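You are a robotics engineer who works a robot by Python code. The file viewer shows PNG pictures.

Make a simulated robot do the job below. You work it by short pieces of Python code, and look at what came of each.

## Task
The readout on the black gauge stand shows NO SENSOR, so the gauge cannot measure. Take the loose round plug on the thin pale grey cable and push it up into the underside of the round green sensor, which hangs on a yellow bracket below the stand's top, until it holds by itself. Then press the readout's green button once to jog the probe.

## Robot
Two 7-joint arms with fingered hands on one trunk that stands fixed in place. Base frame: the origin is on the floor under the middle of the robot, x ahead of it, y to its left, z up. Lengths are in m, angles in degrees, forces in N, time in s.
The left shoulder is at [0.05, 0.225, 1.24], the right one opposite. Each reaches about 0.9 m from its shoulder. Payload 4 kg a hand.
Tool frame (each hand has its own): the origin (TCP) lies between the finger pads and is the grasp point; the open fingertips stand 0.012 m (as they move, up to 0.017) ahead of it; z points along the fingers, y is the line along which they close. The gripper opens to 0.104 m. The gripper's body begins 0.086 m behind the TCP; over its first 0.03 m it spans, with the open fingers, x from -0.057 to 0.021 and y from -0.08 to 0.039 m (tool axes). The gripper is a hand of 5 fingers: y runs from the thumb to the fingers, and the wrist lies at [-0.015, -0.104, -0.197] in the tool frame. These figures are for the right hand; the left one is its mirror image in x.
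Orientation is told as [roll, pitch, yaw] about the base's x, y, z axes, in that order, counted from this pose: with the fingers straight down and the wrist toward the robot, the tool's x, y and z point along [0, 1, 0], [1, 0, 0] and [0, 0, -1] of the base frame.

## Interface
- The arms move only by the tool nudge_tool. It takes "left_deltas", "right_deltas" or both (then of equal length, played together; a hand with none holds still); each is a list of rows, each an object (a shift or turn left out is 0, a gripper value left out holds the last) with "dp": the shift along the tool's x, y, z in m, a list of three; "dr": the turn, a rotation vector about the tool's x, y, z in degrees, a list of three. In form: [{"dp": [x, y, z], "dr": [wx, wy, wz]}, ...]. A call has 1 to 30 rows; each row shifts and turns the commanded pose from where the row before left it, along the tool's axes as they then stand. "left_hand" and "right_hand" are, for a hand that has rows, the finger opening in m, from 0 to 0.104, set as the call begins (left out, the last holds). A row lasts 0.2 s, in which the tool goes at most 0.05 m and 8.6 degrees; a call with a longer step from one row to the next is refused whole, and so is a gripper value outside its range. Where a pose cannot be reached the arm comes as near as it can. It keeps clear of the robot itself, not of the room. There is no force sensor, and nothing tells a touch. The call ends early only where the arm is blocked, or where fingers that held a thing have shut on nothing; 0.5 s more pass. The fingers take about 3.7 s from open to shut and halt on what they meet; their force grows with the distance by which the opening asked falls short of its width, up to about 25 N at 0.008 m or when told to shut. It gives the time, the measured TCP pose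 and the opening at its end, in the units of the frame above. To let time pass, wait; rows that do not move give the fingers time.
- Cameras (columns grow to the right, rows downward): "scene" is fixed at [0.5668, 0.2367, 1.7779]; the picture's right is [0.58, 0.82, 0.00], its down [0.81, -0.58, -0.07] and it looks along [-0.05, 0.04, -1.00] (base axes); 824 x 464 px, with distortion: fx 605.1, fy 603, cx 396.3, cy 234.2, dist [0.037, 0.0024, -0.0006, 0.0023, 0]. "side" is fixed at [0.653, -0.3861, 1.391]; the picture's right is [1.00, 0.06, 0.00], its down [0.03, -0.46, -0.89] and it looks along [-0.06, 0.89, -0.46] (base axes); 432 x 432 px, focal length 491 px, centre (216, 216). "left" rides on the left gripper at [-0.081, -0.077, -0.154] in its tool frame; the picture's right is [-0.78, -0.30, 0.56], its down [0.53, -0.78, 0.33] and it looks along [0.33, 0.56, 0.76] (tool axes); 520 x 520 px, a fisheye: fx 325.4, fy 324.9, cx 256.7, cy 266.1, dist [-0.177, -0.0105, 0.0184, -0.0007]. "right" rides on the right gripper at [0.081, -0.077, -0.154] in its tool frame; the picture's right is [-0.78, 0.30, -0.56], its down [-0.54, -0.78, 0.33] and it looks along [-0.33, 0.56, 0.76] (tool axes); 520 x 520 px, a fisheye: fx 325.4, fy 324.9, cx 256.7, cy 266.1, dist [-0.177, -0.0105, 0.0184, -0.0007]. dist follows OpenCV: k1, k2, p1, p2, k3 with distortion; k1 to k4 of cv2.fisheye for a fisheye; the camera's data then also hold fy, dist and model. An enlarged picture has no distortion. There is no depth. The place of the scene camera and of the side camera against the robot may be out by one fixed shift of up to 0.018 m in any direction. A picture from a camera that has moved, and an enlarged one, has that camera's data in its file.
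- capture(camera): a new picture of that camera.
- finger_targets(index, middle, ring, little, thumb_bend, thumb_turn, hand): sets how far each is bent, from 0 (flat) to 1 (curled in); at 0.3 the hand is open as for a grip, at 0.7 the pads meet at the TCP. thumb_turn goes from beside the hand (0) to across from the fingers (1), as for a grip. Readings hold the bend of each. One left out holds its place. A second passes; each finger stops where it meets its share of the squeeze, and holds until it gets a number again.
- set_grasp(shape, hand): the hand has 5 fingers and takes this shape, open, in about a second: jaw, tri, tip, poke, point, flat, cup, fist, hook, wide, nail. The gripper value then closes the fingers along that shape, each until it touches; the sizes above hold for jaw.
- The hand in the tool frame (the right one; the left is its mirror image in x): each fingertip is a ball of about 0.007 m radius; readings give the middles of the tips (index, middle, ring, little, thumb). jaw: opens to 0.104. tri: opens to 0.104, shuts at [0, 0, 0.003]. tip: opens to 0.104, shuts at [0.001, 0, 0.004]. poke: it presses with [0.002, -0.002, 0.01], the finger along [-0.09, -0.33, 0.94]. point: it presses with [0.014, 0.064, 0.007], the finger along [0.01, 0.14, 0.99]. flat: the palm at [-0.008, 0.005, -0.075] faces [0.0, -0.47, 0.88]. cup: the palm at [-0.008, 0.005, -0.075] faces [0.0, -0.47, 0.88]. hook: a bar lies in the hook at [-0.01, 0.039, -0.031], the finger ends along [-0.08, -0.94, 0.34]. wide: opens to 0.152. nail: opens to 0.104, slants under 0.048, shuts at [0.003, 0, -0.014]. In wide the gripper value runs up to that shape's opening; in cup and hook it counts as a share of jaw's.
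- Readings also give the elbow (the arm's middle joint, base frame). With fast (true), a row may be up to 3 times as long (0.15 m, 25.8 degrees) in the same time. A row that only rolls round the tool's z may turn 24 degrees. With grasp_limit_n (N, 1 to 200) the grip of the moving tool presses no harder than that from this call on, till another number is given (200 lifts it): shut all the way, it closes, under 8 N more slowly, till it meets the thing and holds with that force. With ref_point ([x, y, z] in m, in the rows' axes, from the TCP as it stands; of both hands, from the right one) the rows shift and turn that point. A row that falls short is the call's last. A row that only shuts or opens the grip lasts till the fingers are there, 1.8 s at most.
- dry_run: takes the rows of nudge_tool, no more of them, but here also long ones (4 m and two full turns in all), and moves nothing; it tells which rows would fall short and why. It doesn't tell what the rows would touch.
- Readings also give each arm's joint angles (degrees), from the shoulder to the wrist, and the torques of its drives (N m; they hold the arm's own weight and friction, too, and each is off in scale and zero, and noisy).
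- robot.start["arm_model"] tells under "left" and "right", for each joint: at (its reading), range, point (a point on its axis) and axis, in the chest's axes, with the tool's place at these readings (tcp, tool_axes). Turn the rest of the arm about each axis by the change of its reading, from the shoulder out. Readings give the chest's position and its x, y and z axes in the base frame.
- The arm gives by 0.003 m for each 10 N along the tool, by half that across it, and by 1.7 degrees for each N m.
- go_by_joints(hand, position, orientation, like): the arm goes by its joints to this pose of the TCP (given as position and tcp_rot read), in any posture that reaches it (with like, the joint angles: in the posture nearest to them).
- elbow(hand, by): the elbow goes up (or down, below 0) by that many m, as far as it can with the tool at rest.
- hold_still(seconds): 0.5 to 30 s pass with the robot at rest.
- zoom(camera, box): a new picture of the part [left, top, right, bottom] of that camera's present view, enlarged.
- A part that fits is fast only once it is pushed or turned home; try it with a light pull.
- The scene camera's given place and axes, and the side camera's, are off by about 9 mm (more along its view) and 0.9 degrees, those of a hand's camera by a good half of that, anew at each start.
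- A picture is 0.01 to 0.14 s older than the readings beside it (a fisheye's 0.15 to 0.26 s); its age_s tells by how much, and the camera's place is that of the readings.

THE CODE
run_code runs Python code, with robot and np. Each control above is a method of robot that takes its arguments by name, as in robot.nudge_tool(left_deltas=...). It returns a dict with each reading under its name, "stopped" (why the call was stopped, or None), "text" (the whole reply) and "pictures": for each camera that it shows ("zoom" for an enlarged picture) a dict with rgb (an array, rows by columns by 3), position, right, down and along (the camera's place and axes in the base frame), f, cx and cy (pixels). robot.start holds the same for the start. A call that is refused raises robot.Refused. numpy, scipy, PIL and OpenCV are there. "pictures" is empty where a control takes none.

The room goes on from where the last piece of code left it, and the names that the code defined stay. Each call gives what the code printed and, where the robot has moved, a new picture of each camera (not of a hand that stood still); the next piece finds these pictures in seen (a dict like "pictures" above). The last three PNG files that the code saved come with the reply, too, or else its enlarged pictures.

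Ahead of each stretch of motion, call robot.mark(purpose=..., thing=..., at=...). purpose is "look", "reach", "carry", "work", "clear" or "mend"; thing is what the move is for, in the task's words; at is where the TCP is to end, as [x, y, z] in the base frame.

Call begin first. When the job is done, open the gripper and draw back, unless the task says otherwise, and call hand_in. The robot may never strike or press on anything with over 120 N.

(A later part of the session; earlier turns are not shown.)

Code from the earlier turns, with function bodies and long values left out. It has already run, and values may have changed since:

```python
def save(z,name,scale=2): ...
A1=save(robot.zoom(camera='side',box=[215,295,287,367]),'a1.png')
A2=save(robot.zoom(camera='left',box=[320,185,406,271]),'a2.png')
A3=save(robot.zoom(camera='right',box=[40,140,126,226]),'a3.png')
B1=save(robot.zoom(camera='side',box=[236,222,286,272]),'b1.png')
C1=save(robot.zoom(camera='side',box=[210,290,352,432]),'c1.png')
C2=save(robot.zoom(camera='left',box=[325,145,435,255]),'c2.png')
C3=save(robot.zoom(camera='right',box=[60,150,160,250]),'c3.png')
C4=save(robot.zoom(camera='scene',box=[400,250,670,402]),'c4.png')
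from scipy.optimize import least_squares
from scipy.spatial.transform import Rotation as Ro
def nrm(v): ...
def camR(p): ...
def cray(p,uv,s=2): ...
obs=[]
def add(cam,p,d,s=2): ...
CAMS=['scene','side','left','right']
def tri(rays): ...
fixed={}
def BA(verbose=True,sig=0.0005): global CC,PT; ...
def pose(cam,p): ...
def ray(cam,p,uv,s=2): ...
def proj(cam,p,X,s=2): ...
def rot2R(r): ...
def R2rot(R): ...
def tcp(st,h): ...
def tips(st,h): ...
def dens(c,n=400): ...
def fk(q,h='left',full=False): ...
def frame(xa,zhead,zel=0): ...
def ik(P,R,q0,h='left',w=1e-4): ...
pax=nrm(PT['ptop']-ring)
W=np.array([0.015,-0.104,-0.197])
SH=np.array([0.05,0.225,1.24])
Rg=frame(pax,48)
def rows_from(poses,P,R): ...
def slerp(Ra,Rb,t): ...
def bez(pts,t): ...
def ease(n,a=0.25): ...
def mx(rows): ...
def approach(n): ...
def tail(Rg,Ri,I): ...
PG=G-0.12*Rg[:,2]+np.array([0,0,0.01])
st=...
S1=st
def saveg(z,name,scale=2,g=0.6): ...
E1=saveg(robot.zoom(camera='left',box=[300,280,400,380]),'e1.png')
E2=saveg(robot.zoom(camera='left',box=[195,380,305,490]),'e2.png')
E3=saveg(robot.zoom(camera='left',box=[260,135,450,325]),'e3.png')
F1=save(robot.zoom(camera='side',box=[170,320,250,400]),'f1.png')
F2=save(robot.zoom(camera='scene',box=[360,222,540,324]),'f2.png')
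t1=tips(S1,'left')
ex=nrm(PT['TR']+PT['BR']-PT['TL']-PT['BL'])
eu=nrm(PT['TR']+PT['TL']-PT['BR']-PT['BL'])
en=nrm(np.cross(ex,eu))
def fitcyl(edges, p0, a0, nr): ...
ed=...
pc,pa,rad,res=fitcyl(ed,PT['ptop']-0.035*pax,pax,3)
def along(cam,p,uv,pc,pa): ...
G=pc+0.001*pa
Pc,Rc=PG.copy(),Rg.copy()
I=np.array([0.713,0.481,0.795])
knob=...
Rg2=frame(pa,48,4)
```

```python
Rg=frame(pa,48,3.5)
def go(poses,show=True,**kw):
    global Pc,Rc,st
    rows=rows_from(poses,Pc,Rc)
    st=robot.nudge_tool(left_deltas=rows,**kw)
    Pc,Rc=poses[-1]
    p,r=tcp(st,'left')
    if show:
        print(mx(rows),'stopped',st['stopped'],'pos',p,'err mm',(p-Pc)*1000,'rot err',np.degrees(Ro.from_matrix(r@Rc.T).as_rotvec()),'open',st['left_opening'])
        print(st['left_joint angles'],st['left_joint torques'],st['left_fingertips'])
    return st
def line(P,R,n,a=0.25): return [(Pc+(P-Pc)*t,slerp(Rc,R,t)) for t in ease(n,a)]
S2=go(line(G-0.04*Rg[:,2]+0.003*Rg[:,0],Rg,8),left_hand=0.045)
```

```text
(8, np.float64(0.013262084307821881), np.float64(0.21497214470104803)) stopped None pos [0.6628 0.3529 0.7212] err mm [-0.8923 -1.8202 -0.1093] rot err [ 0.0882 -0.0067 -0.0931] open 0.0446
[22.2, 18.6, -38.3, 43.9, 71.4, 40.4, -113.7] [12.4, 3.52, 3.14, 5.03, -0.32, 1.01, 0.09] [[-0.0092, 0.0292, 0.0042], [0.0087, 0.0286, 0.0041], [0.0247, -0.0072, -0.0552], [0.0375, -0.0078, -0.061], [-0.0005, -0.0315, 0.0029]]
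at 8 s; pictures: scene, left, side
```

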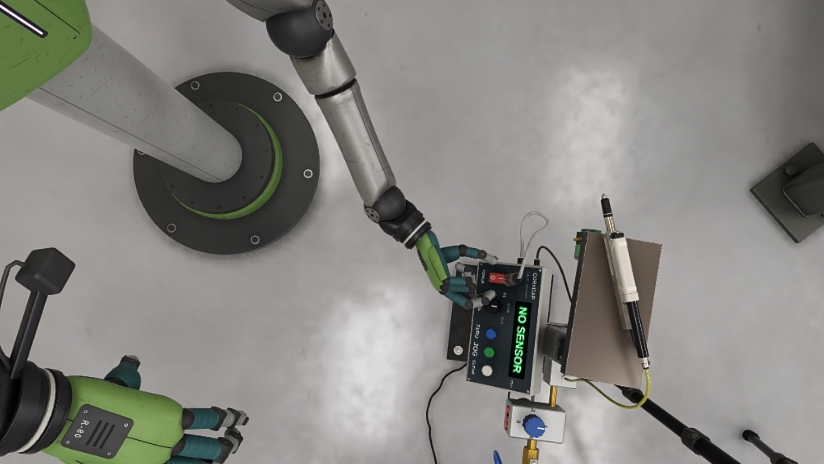

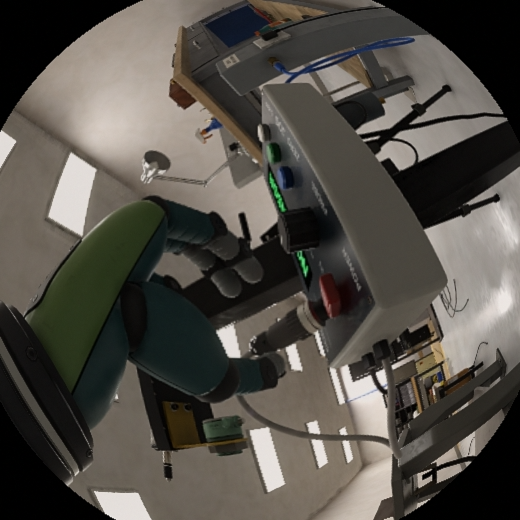

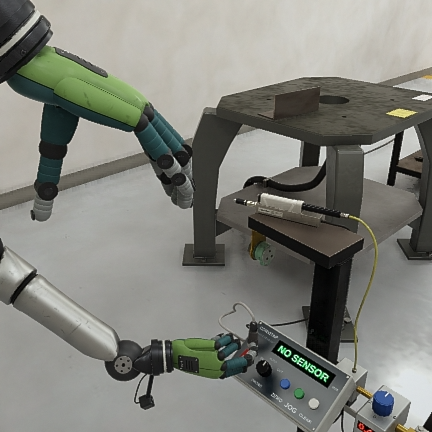

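```python
G1=saveg(robot.zoom(camera='left',box=[195,402,255,462]),'g1.png')
G2=saveg(robot.zoom(camera='left',box=[140,370,260,490]),'g2.png')
G3=saveg(robot.zoom(camera='left',box=[205,240,365,400]),'g3.png')
```

```text
at 8 s; pictures: g1.png, g2.png, g3.png
```

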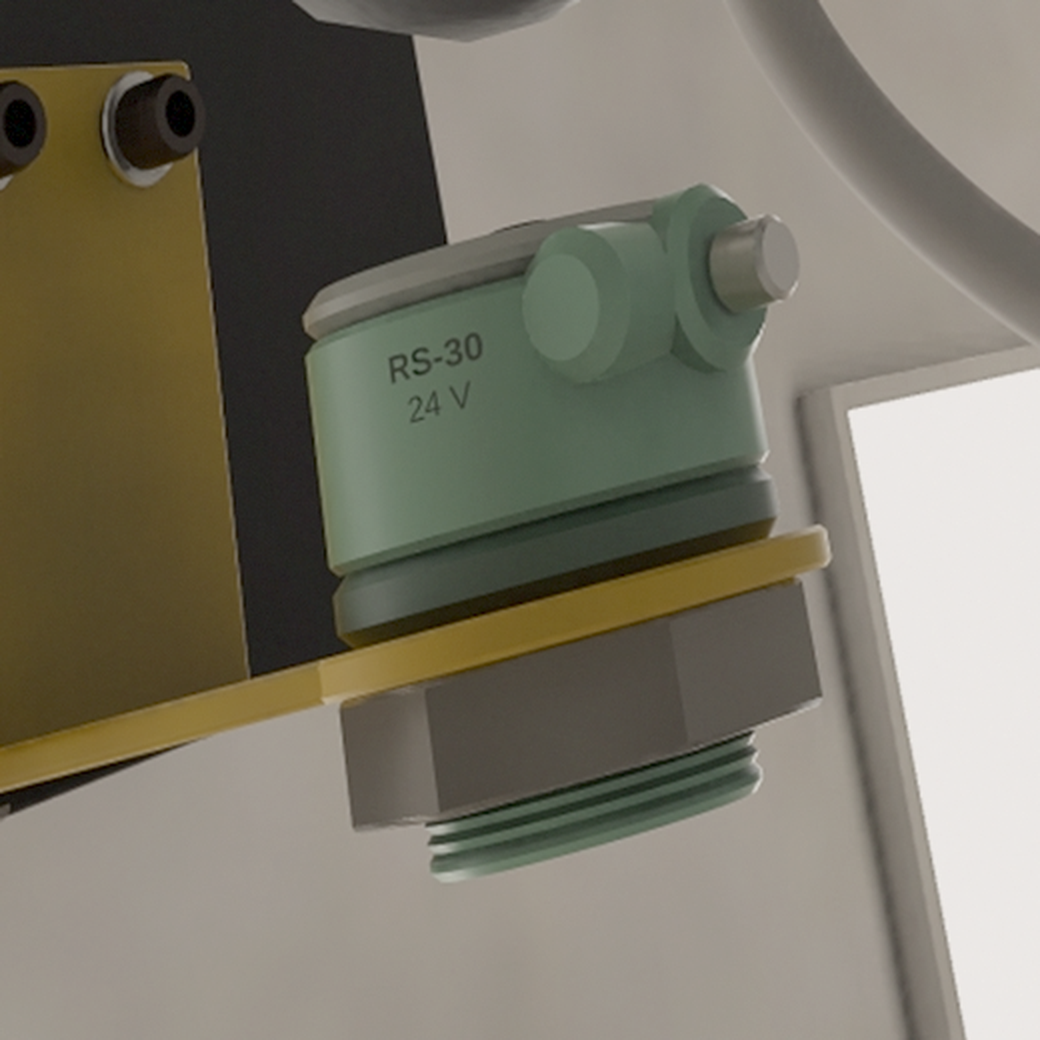

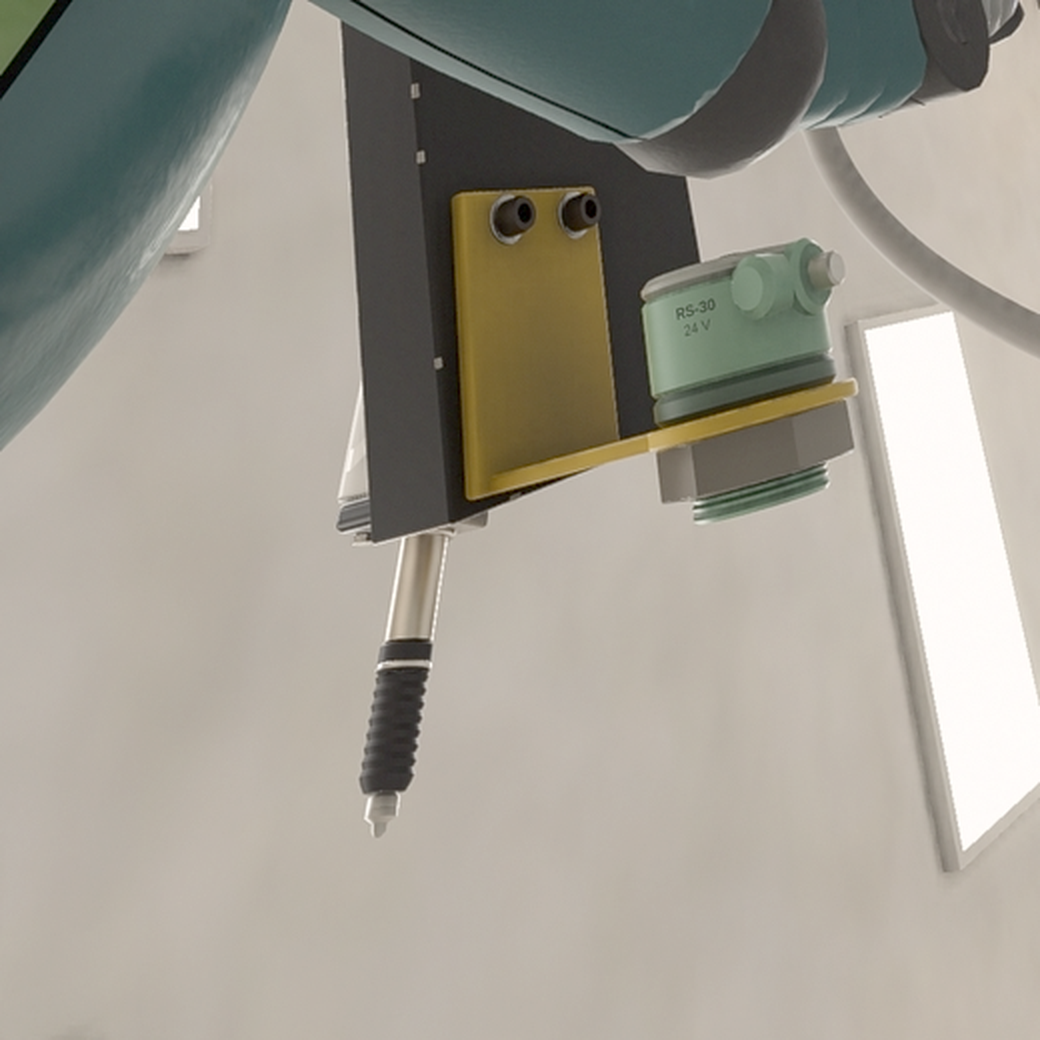

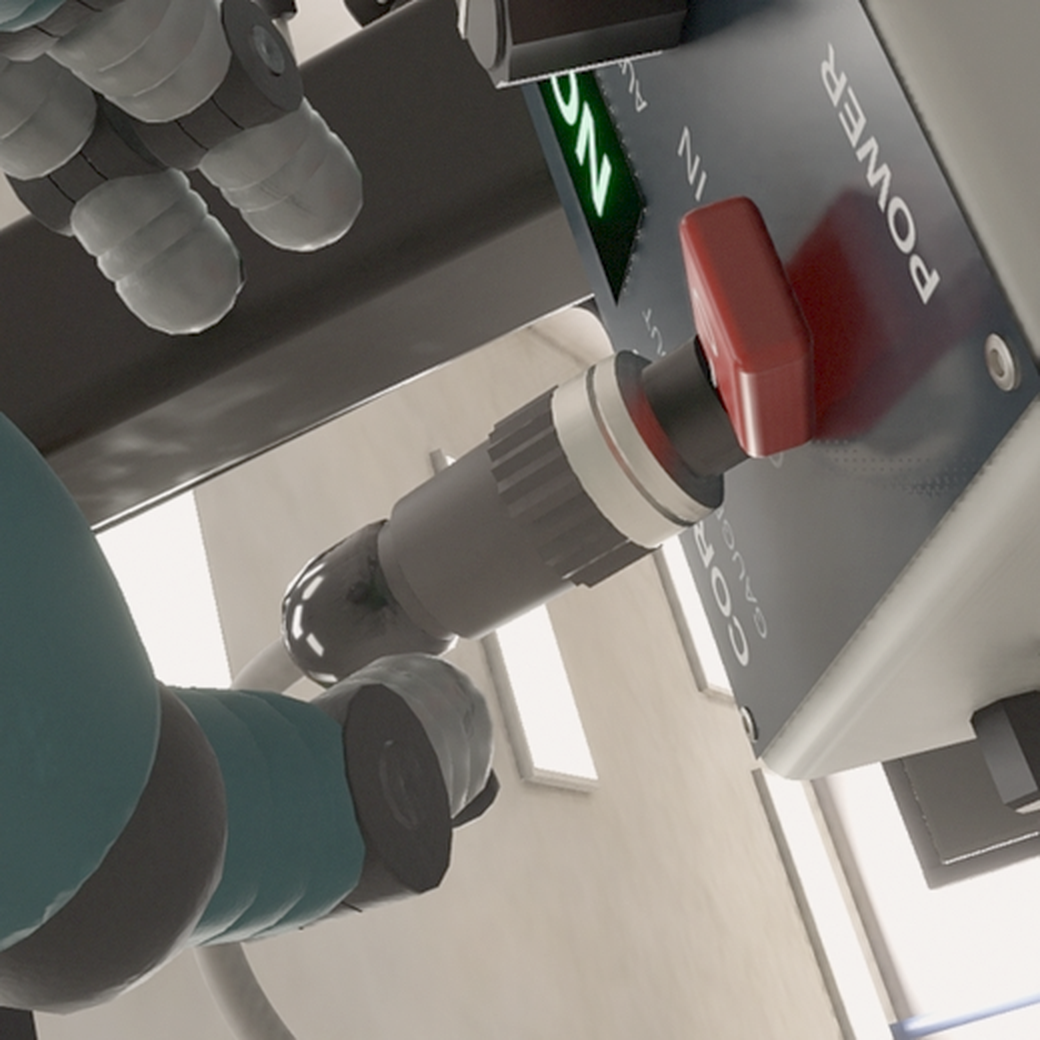

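```python
t2=tips(S2,'left');print(proj('left',G3,t2[[0,1,4]]))
fixed.update(ix2=(t2[0],0.0006),mi2=(t2[1],0.0006),th2=(t2[4],0.0008))
add('left',G3,dict(ix2=(303,192),mi2=(186,277),th2=(424,725),BL=(1001,361),TL=(747,722),dTL=(617,303),dBL=(645,210)))
add('left',G2,dict(cFLt=(373,543),cFLb=(451,521),ptip=(377,836)))
add('left',G1,dict(pin=(779,258),stub=(561,307)))
add('side',B1,dict(pin=(521,753)))
obs[:]=[o for o in obs if not (o[1] in('dBR','dTR') and np.allclose(o[2],E3['position']))]
BA()
ed=[]
for cam,p,L in (('left',E1,[((247,494),3),((365,422),0),((345,654),3),((466,594),0),((450,364),1),((515,330),1),((565,549),1),((632,510),1),((555,347),2),((610,312),2),((635,471),2),((678,446),2)]),
                ('left',G3,[((394,505),3),((485,442),0),((472,637),3),((570,587),0),((556,387),1),((612,353),1),((657,546),1),((718,507),1),((648,366),2),((692,339),2),((724,471),2),((747,457),2)]),
                ('side',A1,[((401,450),3),((398,505),0),((518,460),3),((517,510),0),((390,600),1),((515,605),1),((408,648),2),((491,655),2)])):
    ed+=[(ray(cam,p,uv),k) for uv,k in L]
pc,pa,rad,res=fitcyl(ed,pc,pa,4);print(pc,pa,rad,res)
for n,L in dict(top=[(283,612),(310,675)],body0=[(392,507),(468,638)],knurl0=[(490,432),(588,587)],ring0=[(553,390),(655,548)],ring1=[(618,350),(722,503)]).items():
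    print(n,[round(along('left',G3,uv,pc,pa),4) for uv in L])
pin=PT['pin'];up=np.array([0,0,1.])
print('pin base',along('left',G1,(731,273),pin,up),proj('left',G1,[pin,pin+0.006*up]), 'pin r',np.linalg.norm(np.cross(ray('left',G1,(750,218))[1],pin+0.003*up-ray('left',G1,(750,218))[0])))
```

```text
[[317.0333 202.0172]
 [195.7657 289.148 ]
 [432.9495 767.2086]]
scene [ 0.0049  0.0087 -0.0061] [ 0.1911 -0.8134  0.3194]
side [0.0058 0.0059 0.0022] [0.2983 0.2648 0.0054]
left [0.0047 0.0061 0.0033] [-0.2184 -0.3429  0.3843]
right [-0.0023  0.0028  0.0073] [-0.6669  0.1328  0.2318]
TL [0.7065 0.4338 0.711 ] [('si', 0.4), ('sc', 1.1), ('le', 2.3), ('le', 2.2)]
BL [0.6409 0.3628 0.6547] [('si', 0.3), ('le', 1.3), ('ri', 0.5), ('sc', 0.8), ('le', 4.1), ('le', 1.9)]
TR [0.8624 0.2914 0.7114] [('si', 0.1), ('le', 0.7), ('ri', 0.7), ('sc', 0.4), ('le', 0.5)]
BR [0.7972 0.2201 0.6547] [('si', 0.2), ('le', 0.5), ('ri', 0.2), ('sc', 0.3), ('le', 0.2)]
dTL [0.7449 0.3891 0.7069] [('si', 0.7), ('le', 1.4), ('ri', 0.8), ('sc', 0.8), ('le', 2.5), ('le', 5.0)]
dBL [0.7272 0.3709 0.6921] [('si', 0.5), ('le', 0.9), ('ri', 1.2), ('sc', 1.1), ('le', 2.3), ('le', 1.0)]
dTR [0.8438 0.2988 0.707 ] [('si', 0.2), ('le', 0.6), ('ri', 0.7), ('sc', 0.4)]
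dBR [0.8269 0.2799 0.6921] [('si', 0.2), ('le', 0.4), ('ri', 0.4), ('sc', 0.9)]
blue [0.7506 0.3001 0.6794] [('si', 1.4), ('le', 0.3), ('ri', 1.0), ('sc', 0.7), ('le', 1.0)]
green [0.7749 0.2777 0.6795] [('si', 1.0), ('le', 0.3), ('ri', 0.5), ('sc', 0.5), ('le', 0.8)]
white [0.7991 0.2553 0.6797] [('si', 0.8), ('le', 1.2), ('ri', 0.3), ('sc', 0.1), ('le', 0.3)]
O [0.6712 0.3638 0.6803] [('si', 0.7), ('le', 0.4), ('ri', 0.6), ('sc', 1.1), ('le', 0.6)]
cFLt [0.6742 0.4773 0.9411] [('sc', 0.9), ('le', 0.1), ('ri', 0.6), ('si', 0.7), ('le', 1.2), ('le', 0.7)]
cFLb [0.6741 0.4773 0.916 ] [('sc', 1.2), ('le', 0.9), ('ri', 0.3), ('si', 0.7), ('le', 2.9), ('le', 2.3)]
ptip [0.643  0.5212 0.9546] [('sc', 0.5), ('ri', 0.6), ('le', 0.7), ('le', 1.1)]
ptop [0.6904 0.3895 0.7496] [('sc', 2.9), ('si', 0.4), ('le', 1.5), ('ri', 0.5)]
led [0.72   0.4746 0.8639] [('ri', 0.0), ('si', 0.0)]
h1 [0.7153 0.4693 0.8492] [('ri', 0.3), ('si', 0.5)]
h2 [0.7248 0.4797 0.8493] [('ri', 0.3), ('si', 0.5)]
pin [0.7143 0.48   0.8251] [('le', 0.0), ('si', 0.0)]
rth None [('si', 0.6)]
lth None [('si', 0.7)]
lix None [('sc', 1.3)]
rix None [('sc', 0.9)]
th1 None [('si', 3.8), ('sc', 1.8)]
mi1 None [('si', 4.4), ('sc', 2.2)]
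li1 None [('sc', 1.0)]
ix2 None [('le', 2.1)]
mi2 None [('le', 1.9)]
th2 None [('le', 2.5)]
[0.6903 0.3851 0.7146] [0.0102 0.1495 0.9887] [0.0098 0.0104 0.007  0.0094] [-0.5175 -0.5041  0.3512  0.3393 -0.3243 -0.5931  0.3521  0.0779 -0.5656 -0.2426  0.3866  0.2364  0.0544  0.1929 -0.7682 -0.4729  0.5289  0.371  -0.195
 -0.5399  0.3407  0.2858 -0.21   -0.2543  0.4419  0.1048  0.4382  0.3399  0.0557  0.2667 -0.0243  0.0474]
top [np.float64(0.0355), np.float64(0.0367)]
body0 [np.float64(0.0147), np.float64(0.0148)]
knurl0 [np.float64(-0.0016), np.float64(-0.002)]
ring0 [np.float64(-0.0111), np.float64(-0.0115)]
ring1 [np.float64(-0.0204), np.float64(-0.0211)]
pin base 0.00547343903033277 [[778.9935 258.0182]
 [726.3876 274.3042]] pin r 0.003958695747613255
at 8 s; pictures: none, as the robot has not moved
```

```python
fixst=dict(lth=A2['position'],lix=A2['position'],rth=A3['position'],rix=A3['position'],th1=E1['position'],mi1=E1['position'],li1=E1['position'],ix2=G3['position'],mi2=G3['position'],th2=G3['position'])
print([p['position'] for p in (E1,E2,E3,G1,G2,G3)])
STN=[]
def sid(pos,new=True):
    for i,s in enumerate(STN):
        if np.linalg.norm(s-pos)<0.0006: return i
    if not new: return None
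    STN.append(np.array(pos));return len(STN)-1
def BA(verbose=True,sig=0.0005):
    global CC,PT,SE
    names=[k for k in dict.fromkeys(o[1] for o in obs) if sum(o[1]==k for o in obs)>1 and k not in fixed]
    X0=[PT[k] if k in PT else tri([(o[2],o[3]@o[4]) for o in obs if o[1]==k]) for k in names]
    use=[o for o in obs if o[1] in names or o[1] in fixed]
    so=[sid(o[2]) if o[0] in('left','right') else None for o in use];sf={k:sid(v) for k,v in fixst.items()};ns=len(STN)
    def res(x):
        c=x[:24].reshape(4,6);e=x[24:24+6*ns].reshape(-1,6);P=x[24+6*ns:].reshape(-1,3);r=[]
        Rc_=Ro.from_rotvec(c[:,3:]).as_matrix();Re=Ro.from_rotvec(e[:,3:]).as_matrix()
        for (cam,k,o,R,d),j in zip(use,so):
            i=CAMS.index(cam)
            if k in fixed: m=sf[k];X=STN[m]+e[m,:3]+Re[m]@(fixed[k][0]-STN[m])
            else: X=P[names.index(k)]
            if j is not None: o=o+e[j,:3];R=Re[j]@R
            v=(R@Rc_[i]).T@(X-o-R@c[i,:3]);n=np.linalg.norm(v)
            s=np.hypot(0.0003,0.00015/n) if k not in fixed else fixed[k][1]/n
            r+=list((v/n-d)/s)
        for i in range(4):
            sp,sr=((0.008,0.009) if i<2 else (0.003,0.005))
            r+=list(c[i,:3]/sp)+list(c[i,3:]/sr)
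        r+=list((e/([0.0007]*3+[0.0015]*3)).ravel())
        return np.array(r)
    s=least_squares(res,np.r_[np.zeros(24+6*ns),np.ravel(X0)],loss='soft_l1',f_scale=2)
    CC={c:s.x[6*i:6*i+6] for i,c in enumerate(CAMS)};SE=s.x[24:24+6*ns].reshape(-1,6)
    PT={k:s.x[24+6*ns+3*i:27+6*ns+3*i] for i,k in enumerate(names)}
    r=res(s.x)
    if verbose:
        for c in CAMS: print(c,CC[c][:3],np.degrees(CC[c][3:]))
        for i in range(ns): print('stn',STN[i],SE[i,:3]*1000,np.degrees(SE[i,3:]))
        for k in list(names)+list(fixed):
            print(k,PT.get(k),[(o[0][:2],round(float(np.linalg.norm(r[3*j:3*j+3])),1)) for j,o in enumerate(use) if o[1]==k])
def pose(cam,p):
    R=camR(p);c=CC[cam];o=np.array(p['position'])
    j=sid(o,False) if cam in('left','right') else None
    if j is not None and j<len(SE): o=o+SE[j,:3];R=Ro.from_rotvec(SE[j,3:]).as_matrix()@R
    return o+R@c[:3],R@Ro.from_rotvec(c[3:]).as_matrix()
for k in fixed: fixed[k]=(fixed[k][0],0.001)
BA()
EDG=(('left',E1,[((247,494),3),((365,422),0),((345,654),3),((466,594),0),((450,364),1),((515,330),1),((565,549),1),((632,510),1),((555,347),2),((610,312),2),((635,471),2),((678,446),2)]),
                ('left',G3,[((394,505),3),((485,442),0),((472,637),3),((570,587),0),((556,387),1),((612,353),1),((657,546),1),((718,507),1),((648,366),2),((692,339),2),((724,471),2),((747,457),2)]),
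                ('side',A1,[((401,450),3),((398,505),0),((518,460),3),((517,510),0),((390,600),1),((515,605),1),((408,648),2),((491,655),2)]))
ed=[(ray(cam,p,uv),k) for cam,p,L in EDG for uv,k in L]
pc,pa,rad,res=fitcyl(ed,pc,pa,4);print(pc,pa,rad,res)
print(along('left',G3,(553,390),pc,pa),along('left',G3,(655,548),pc,pa))
```

```text
[array([0.454 , 0.2253, 0.6656]), array([0.454 , 0.2253, 0.6656]), array([0.454 , 0.2253, 0.6656]), array([0.5064, 0.2806, 0.6433]), array([0.5064, 0.2806, 0.6433]), array([0.5064, 0.2806, 0.6433])]
scene [ 0.0078  0.0065 -0.0078] [ 0.0419 -1.0474  0.3239]
side [ 0.007   0.0053 -0.0005] [0.2483 0.177  0.0423]
left [0.0026 0.0039 0.0023] [-0.4145 -0.0203  0.2687]
right [-0.0015  0.0023  0.0044] [-0.7517  0.2097  0.0964]
stn [0.3448 0.2561 1.3318] [-0.4569  0.1936 -0.0444] [0.012  0.0181 0.0168]
stn [0.4417 0.0394 1.3558] [ 0.2173 -0.1251 -0.1994] [-0.0309 -0.0001 -0.0386]
stn [0.454  0.2253 0.6656] [ 0.1308 -0.4922  0.2012] [ 0.0084 -0.0435 -0.0083]
stn [0.5064 0.2806 0.6433] [-0.0326  0.4175  0.0249] [0.0143 0.0206 0.0192]
TL [0.7063 0.4327 0.7106] [('si', 0.4), ('sc', 0.8), ('le', 0.4), ('le', 0.7)]
BL [0.6406 0.361  0.6545] [('si', 0.5), ('le', 1.2), ('ri', 0.3), ('sc', 1.1), ('le', 0.3), ('le', 0.4)]
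TR [0.8626 0.2899 0.7112] [('si', 0.2), ('le', 0.9), ('ri', 0.6), ('sc', 0.7), ('le', 0.4)]
BR [0.7972 0.218  0.655 ] [('si', 0.5), ('le', 0.8), ('ri', 0.2), ('sc', 0.4), ('le', 0.5)]
dTL [0.7448 0.3878 0.7065] [('si', 1.2), ('le', 1.2), ('ri', 0.7), ('sc', 0.9), ('le', 0.6), ('le', 2.2)]
dBL [0.7272 0.3693 0.6918] [('si', 0.6), ('le', 1.1), ('ri', 1.5), ('sc', 1.5), ('le', 0.7), ('le', 2.2)]
dTR [0.8439 0.2972 0.7069] [('si', 0.2), ('le', 1.1), ('ri', 1.0), ('sc', 0.5)]
dBR [0.827  0.2781 0.6921] [('si', 0.2), ('le', 0.5), ('ri', 0.4), ('sc', 1.0)]
blue [0.7505 0.2981 0.6794] [('si', 1.3), ('le', 0.2), ('ri', 0.8), ('sc', 0.0), ('le', 0.8)]
green [0.7749 0.2757 0.6795] [('si', 0.9), ('le', 0.1), ('ri', 0.3), ('sc', 0.1), ('le', 0.6)]
white [0.7992 0.2534 0.6798] [('si', 1.0), ('le', 1.5), ('ri', 0.5), ('sc', 0.4), ('le', 0.8)]
O [0.671  0.3617 0.6802] [('si', 0.4), ('le', 0.5), ('ri', 0.9), ('sc', 0.8), ('le', 0.1)]
cFLt [0.6739 0.4769 0.9411] [('sc', 1.1), ('le', 0.2), ('ri', 0.6), ('si', 0.5), ('le', 0.7), ('le', 1.3)]
cFLb [0.6738 0.4768 0.916 ] [('sc', 1.5), ('le', 0.9), ('ri', 0.6), ('si', 0.3), ('le', 1.4), ('le', 1.3)]
ptip [0.6426 0.5209 0.9547] [('sc', 0.5), ('ri', 0.6), ('le', 0.5), ('le', 0.6)]
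ptop [0.6901 0.3881 0.7495] [('sc', 4.7), ('si', 0.6), ('le', 2.5), ('ri', 0.8)]
led [0.7199 0.4741 0.8635] [('ri', 0.1), ('si', 0.1)]
h1 [0.7152 0.4686 0.8488] [('ri', 0.4), ('si', 0.6)]
h2 [0.7247 0.4791 0.8489] [('ri', 0.4), ('si', 0.6)]
pin [0.714  0.4797 0.8248] [('le', 0.4), ('si', 0.8)]
rth None [('si', 0.3)]
lth None [('si', 0.8)]
lix None [('sc', 0.8)]
rix None [('sc', 0.7)]
th1 None [('si', 1.6), ('sc', 0.3)]
mi1 None [('si', 2.3), ('sc', 0.8)]
li1 None [('sc', 1.0)]
ix2 None [('le', 0.7)]
mi2 None [('le', 0.6)]
th2 None [('le', 2.8)]
[0.6901 0.3837 0.7148] [0.0109 0.1537 0.9881] [0.0098 0.0104 0.007  0.0094] [-0.2115 -0.1982  0.0686  0.0574 -0.0202 -0.2904  0.0683 -0.2068 -0.2659  0.0582  0.0999 -0.0508 -0.2097 -0.0766 -0.5054 -0.2025  0.2532  0.0918  0.0789
 -0.2627  0.0603  0.0028  0.0699  0.0271  0.4775  0.1439  0.3805  0.276   0.0993  0.1886  0.0293 -0.0308]
-0.011548177865744389 -0.01195842616727483
at 8 s; pictures: none, as the robot has not moved
```

```python
Rg=frame(pa,48,3.5)
G=pc+0.0015*pa-0.0025*Rg[:,2]+0.0005*Rg[:,1]
Pc=Pc+0.7*(tcp(S2,'left')[0]-Pc)
robot.mark(purpose='reach',thing='the loose round plug',at=[float(v) for v in G])
S3=go(line(G,Rg,6),left_hand=0.038)
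p,r=tcp(S3,'left');off=r.T@(pc-p);print('plug in tool',off)
if S3['stopped'] is None and abs(off[1])<0.0025 and abs(off[2]-0.0025)<0.002:
    S4=go([(Pc,Rc)],left_hand=0.0)
    H1=saveg(robot.zoom(camera='left',box=[165,220,345,400]),'h1.png')
    H2=save(robot.zoom(camera='side',box=[205,300,285,380]),'h2.png')
    H3=save(robot.zoom(camera='scene',box=[430,240,570,319]),'h3.png')
```

```text
(6, np.float64(0.008269874007345713), np.float64(0.05542232261707413)) stopped None pos [0.6882 0.3834 0.7154] err mm [-0.6247  1.6122 -1.066 ] rot err [-0.2367 -0.083  -0.1118] open 0.0374
[30.3, 16.8, -43.4, 28.2, 65.8, 42.2, -100.6] [14.59, 3.17, 2.06, 3.57, -0.19, 1.23, 0.06] [[-0.0087, 0.0263, 0.0035], [0.0091, 0.0259, 0.0035], [0.0247, -0.0072, -0.0552], [0.0367, -0.0083, -0.0618], [0.0006, -0.0256, 0.0029]]
plug in tool [-0.0006  0.0011  0.0016]
(1, np.float64(0.0), np.float64(0.0)) stopped None pos [0.6882 0.3832 0.7154] err mm [-0.6247  1.4122 -1.066 ] rot err [-0.1697 -0.0088 -0.1117] open 0.0132
[30.3, 16.8, -43.3, 28.2, 65.9, 42.2, -100.7] [14.34, 3.2, 2.22, 4.15, -0.22, 1.18, 0.09] [[-0.0089, 0.013, 0.0036], [0.0086, 0.0134, 0.0046], [0.0256, -0.0061, -0.0619], [0.0357, -0.0078, -0.0672], [-0.001, -0.0149, 0.0025]]
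at 11 s; pictures: scene, left, side, h1.png, h2.png, h3.png
```

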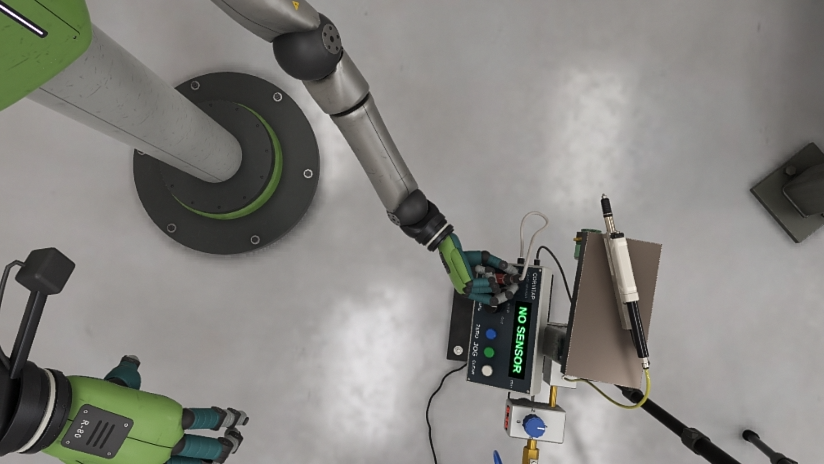

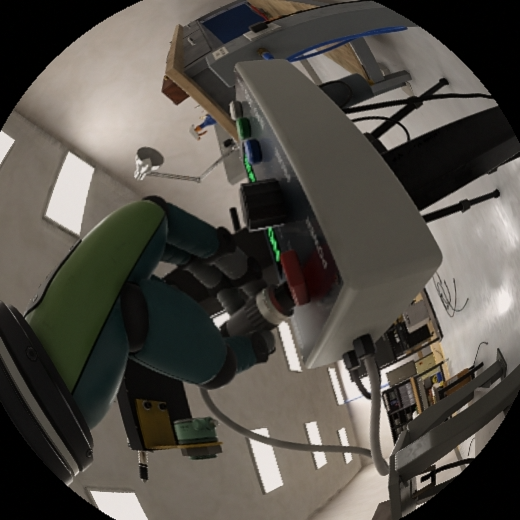

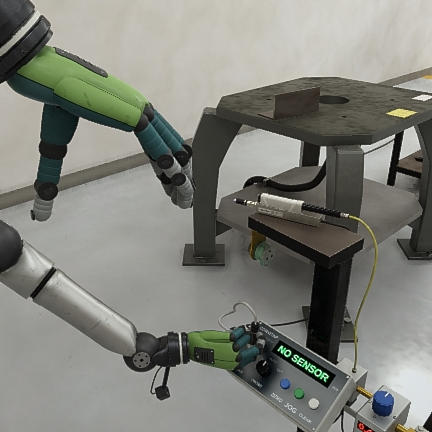

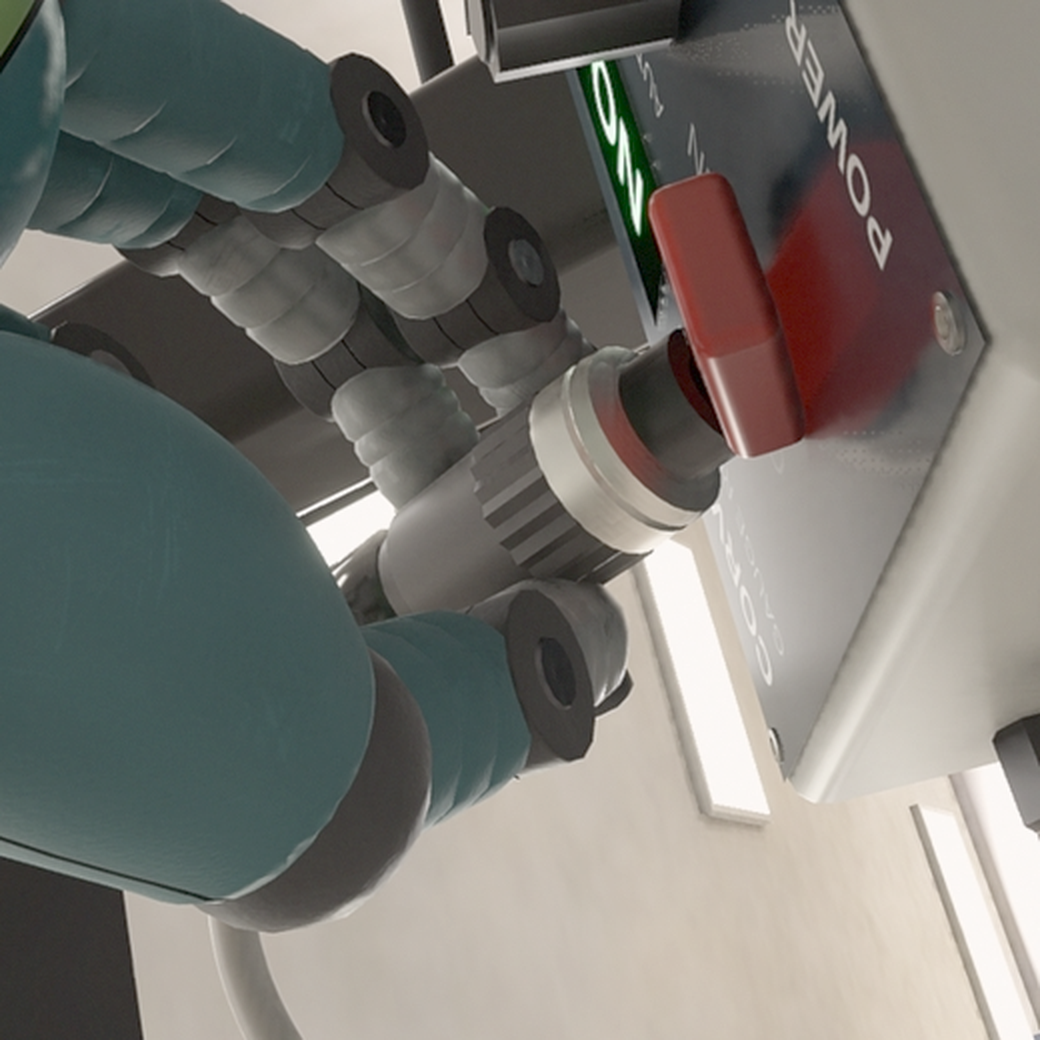

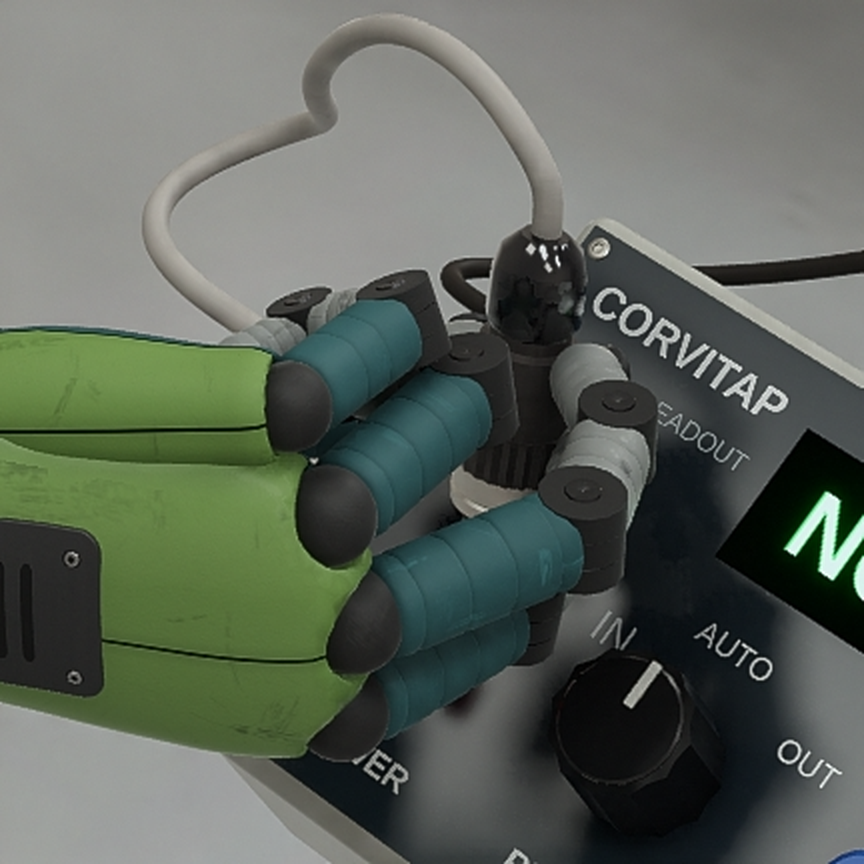

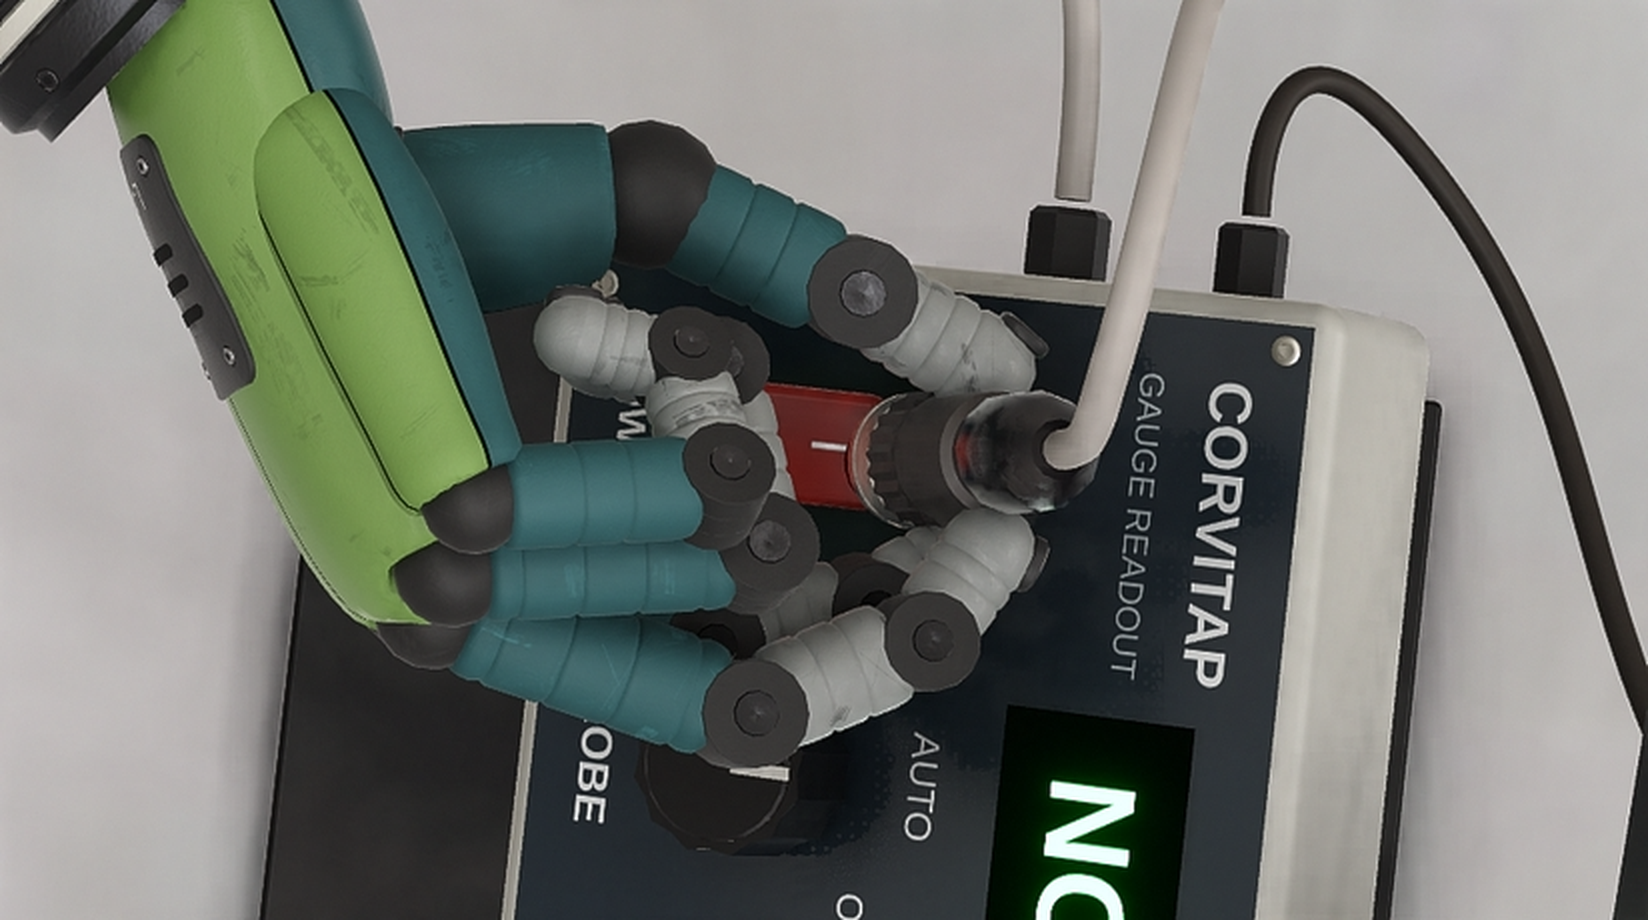

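```python
H4=saveg(robot.zoom(camera='left',box=[170,405,230,465]),'h4.png')
H5=saveg(robot.zoom(camera='left',box=[115,375,235,495]),'h5.png')
H6=saveg(robot.zoom(camera='left',box=[210,260,310,360]),'h6.png')
```

```text
at 11 s; pictures: h4.png, h5.png, h6.png
```

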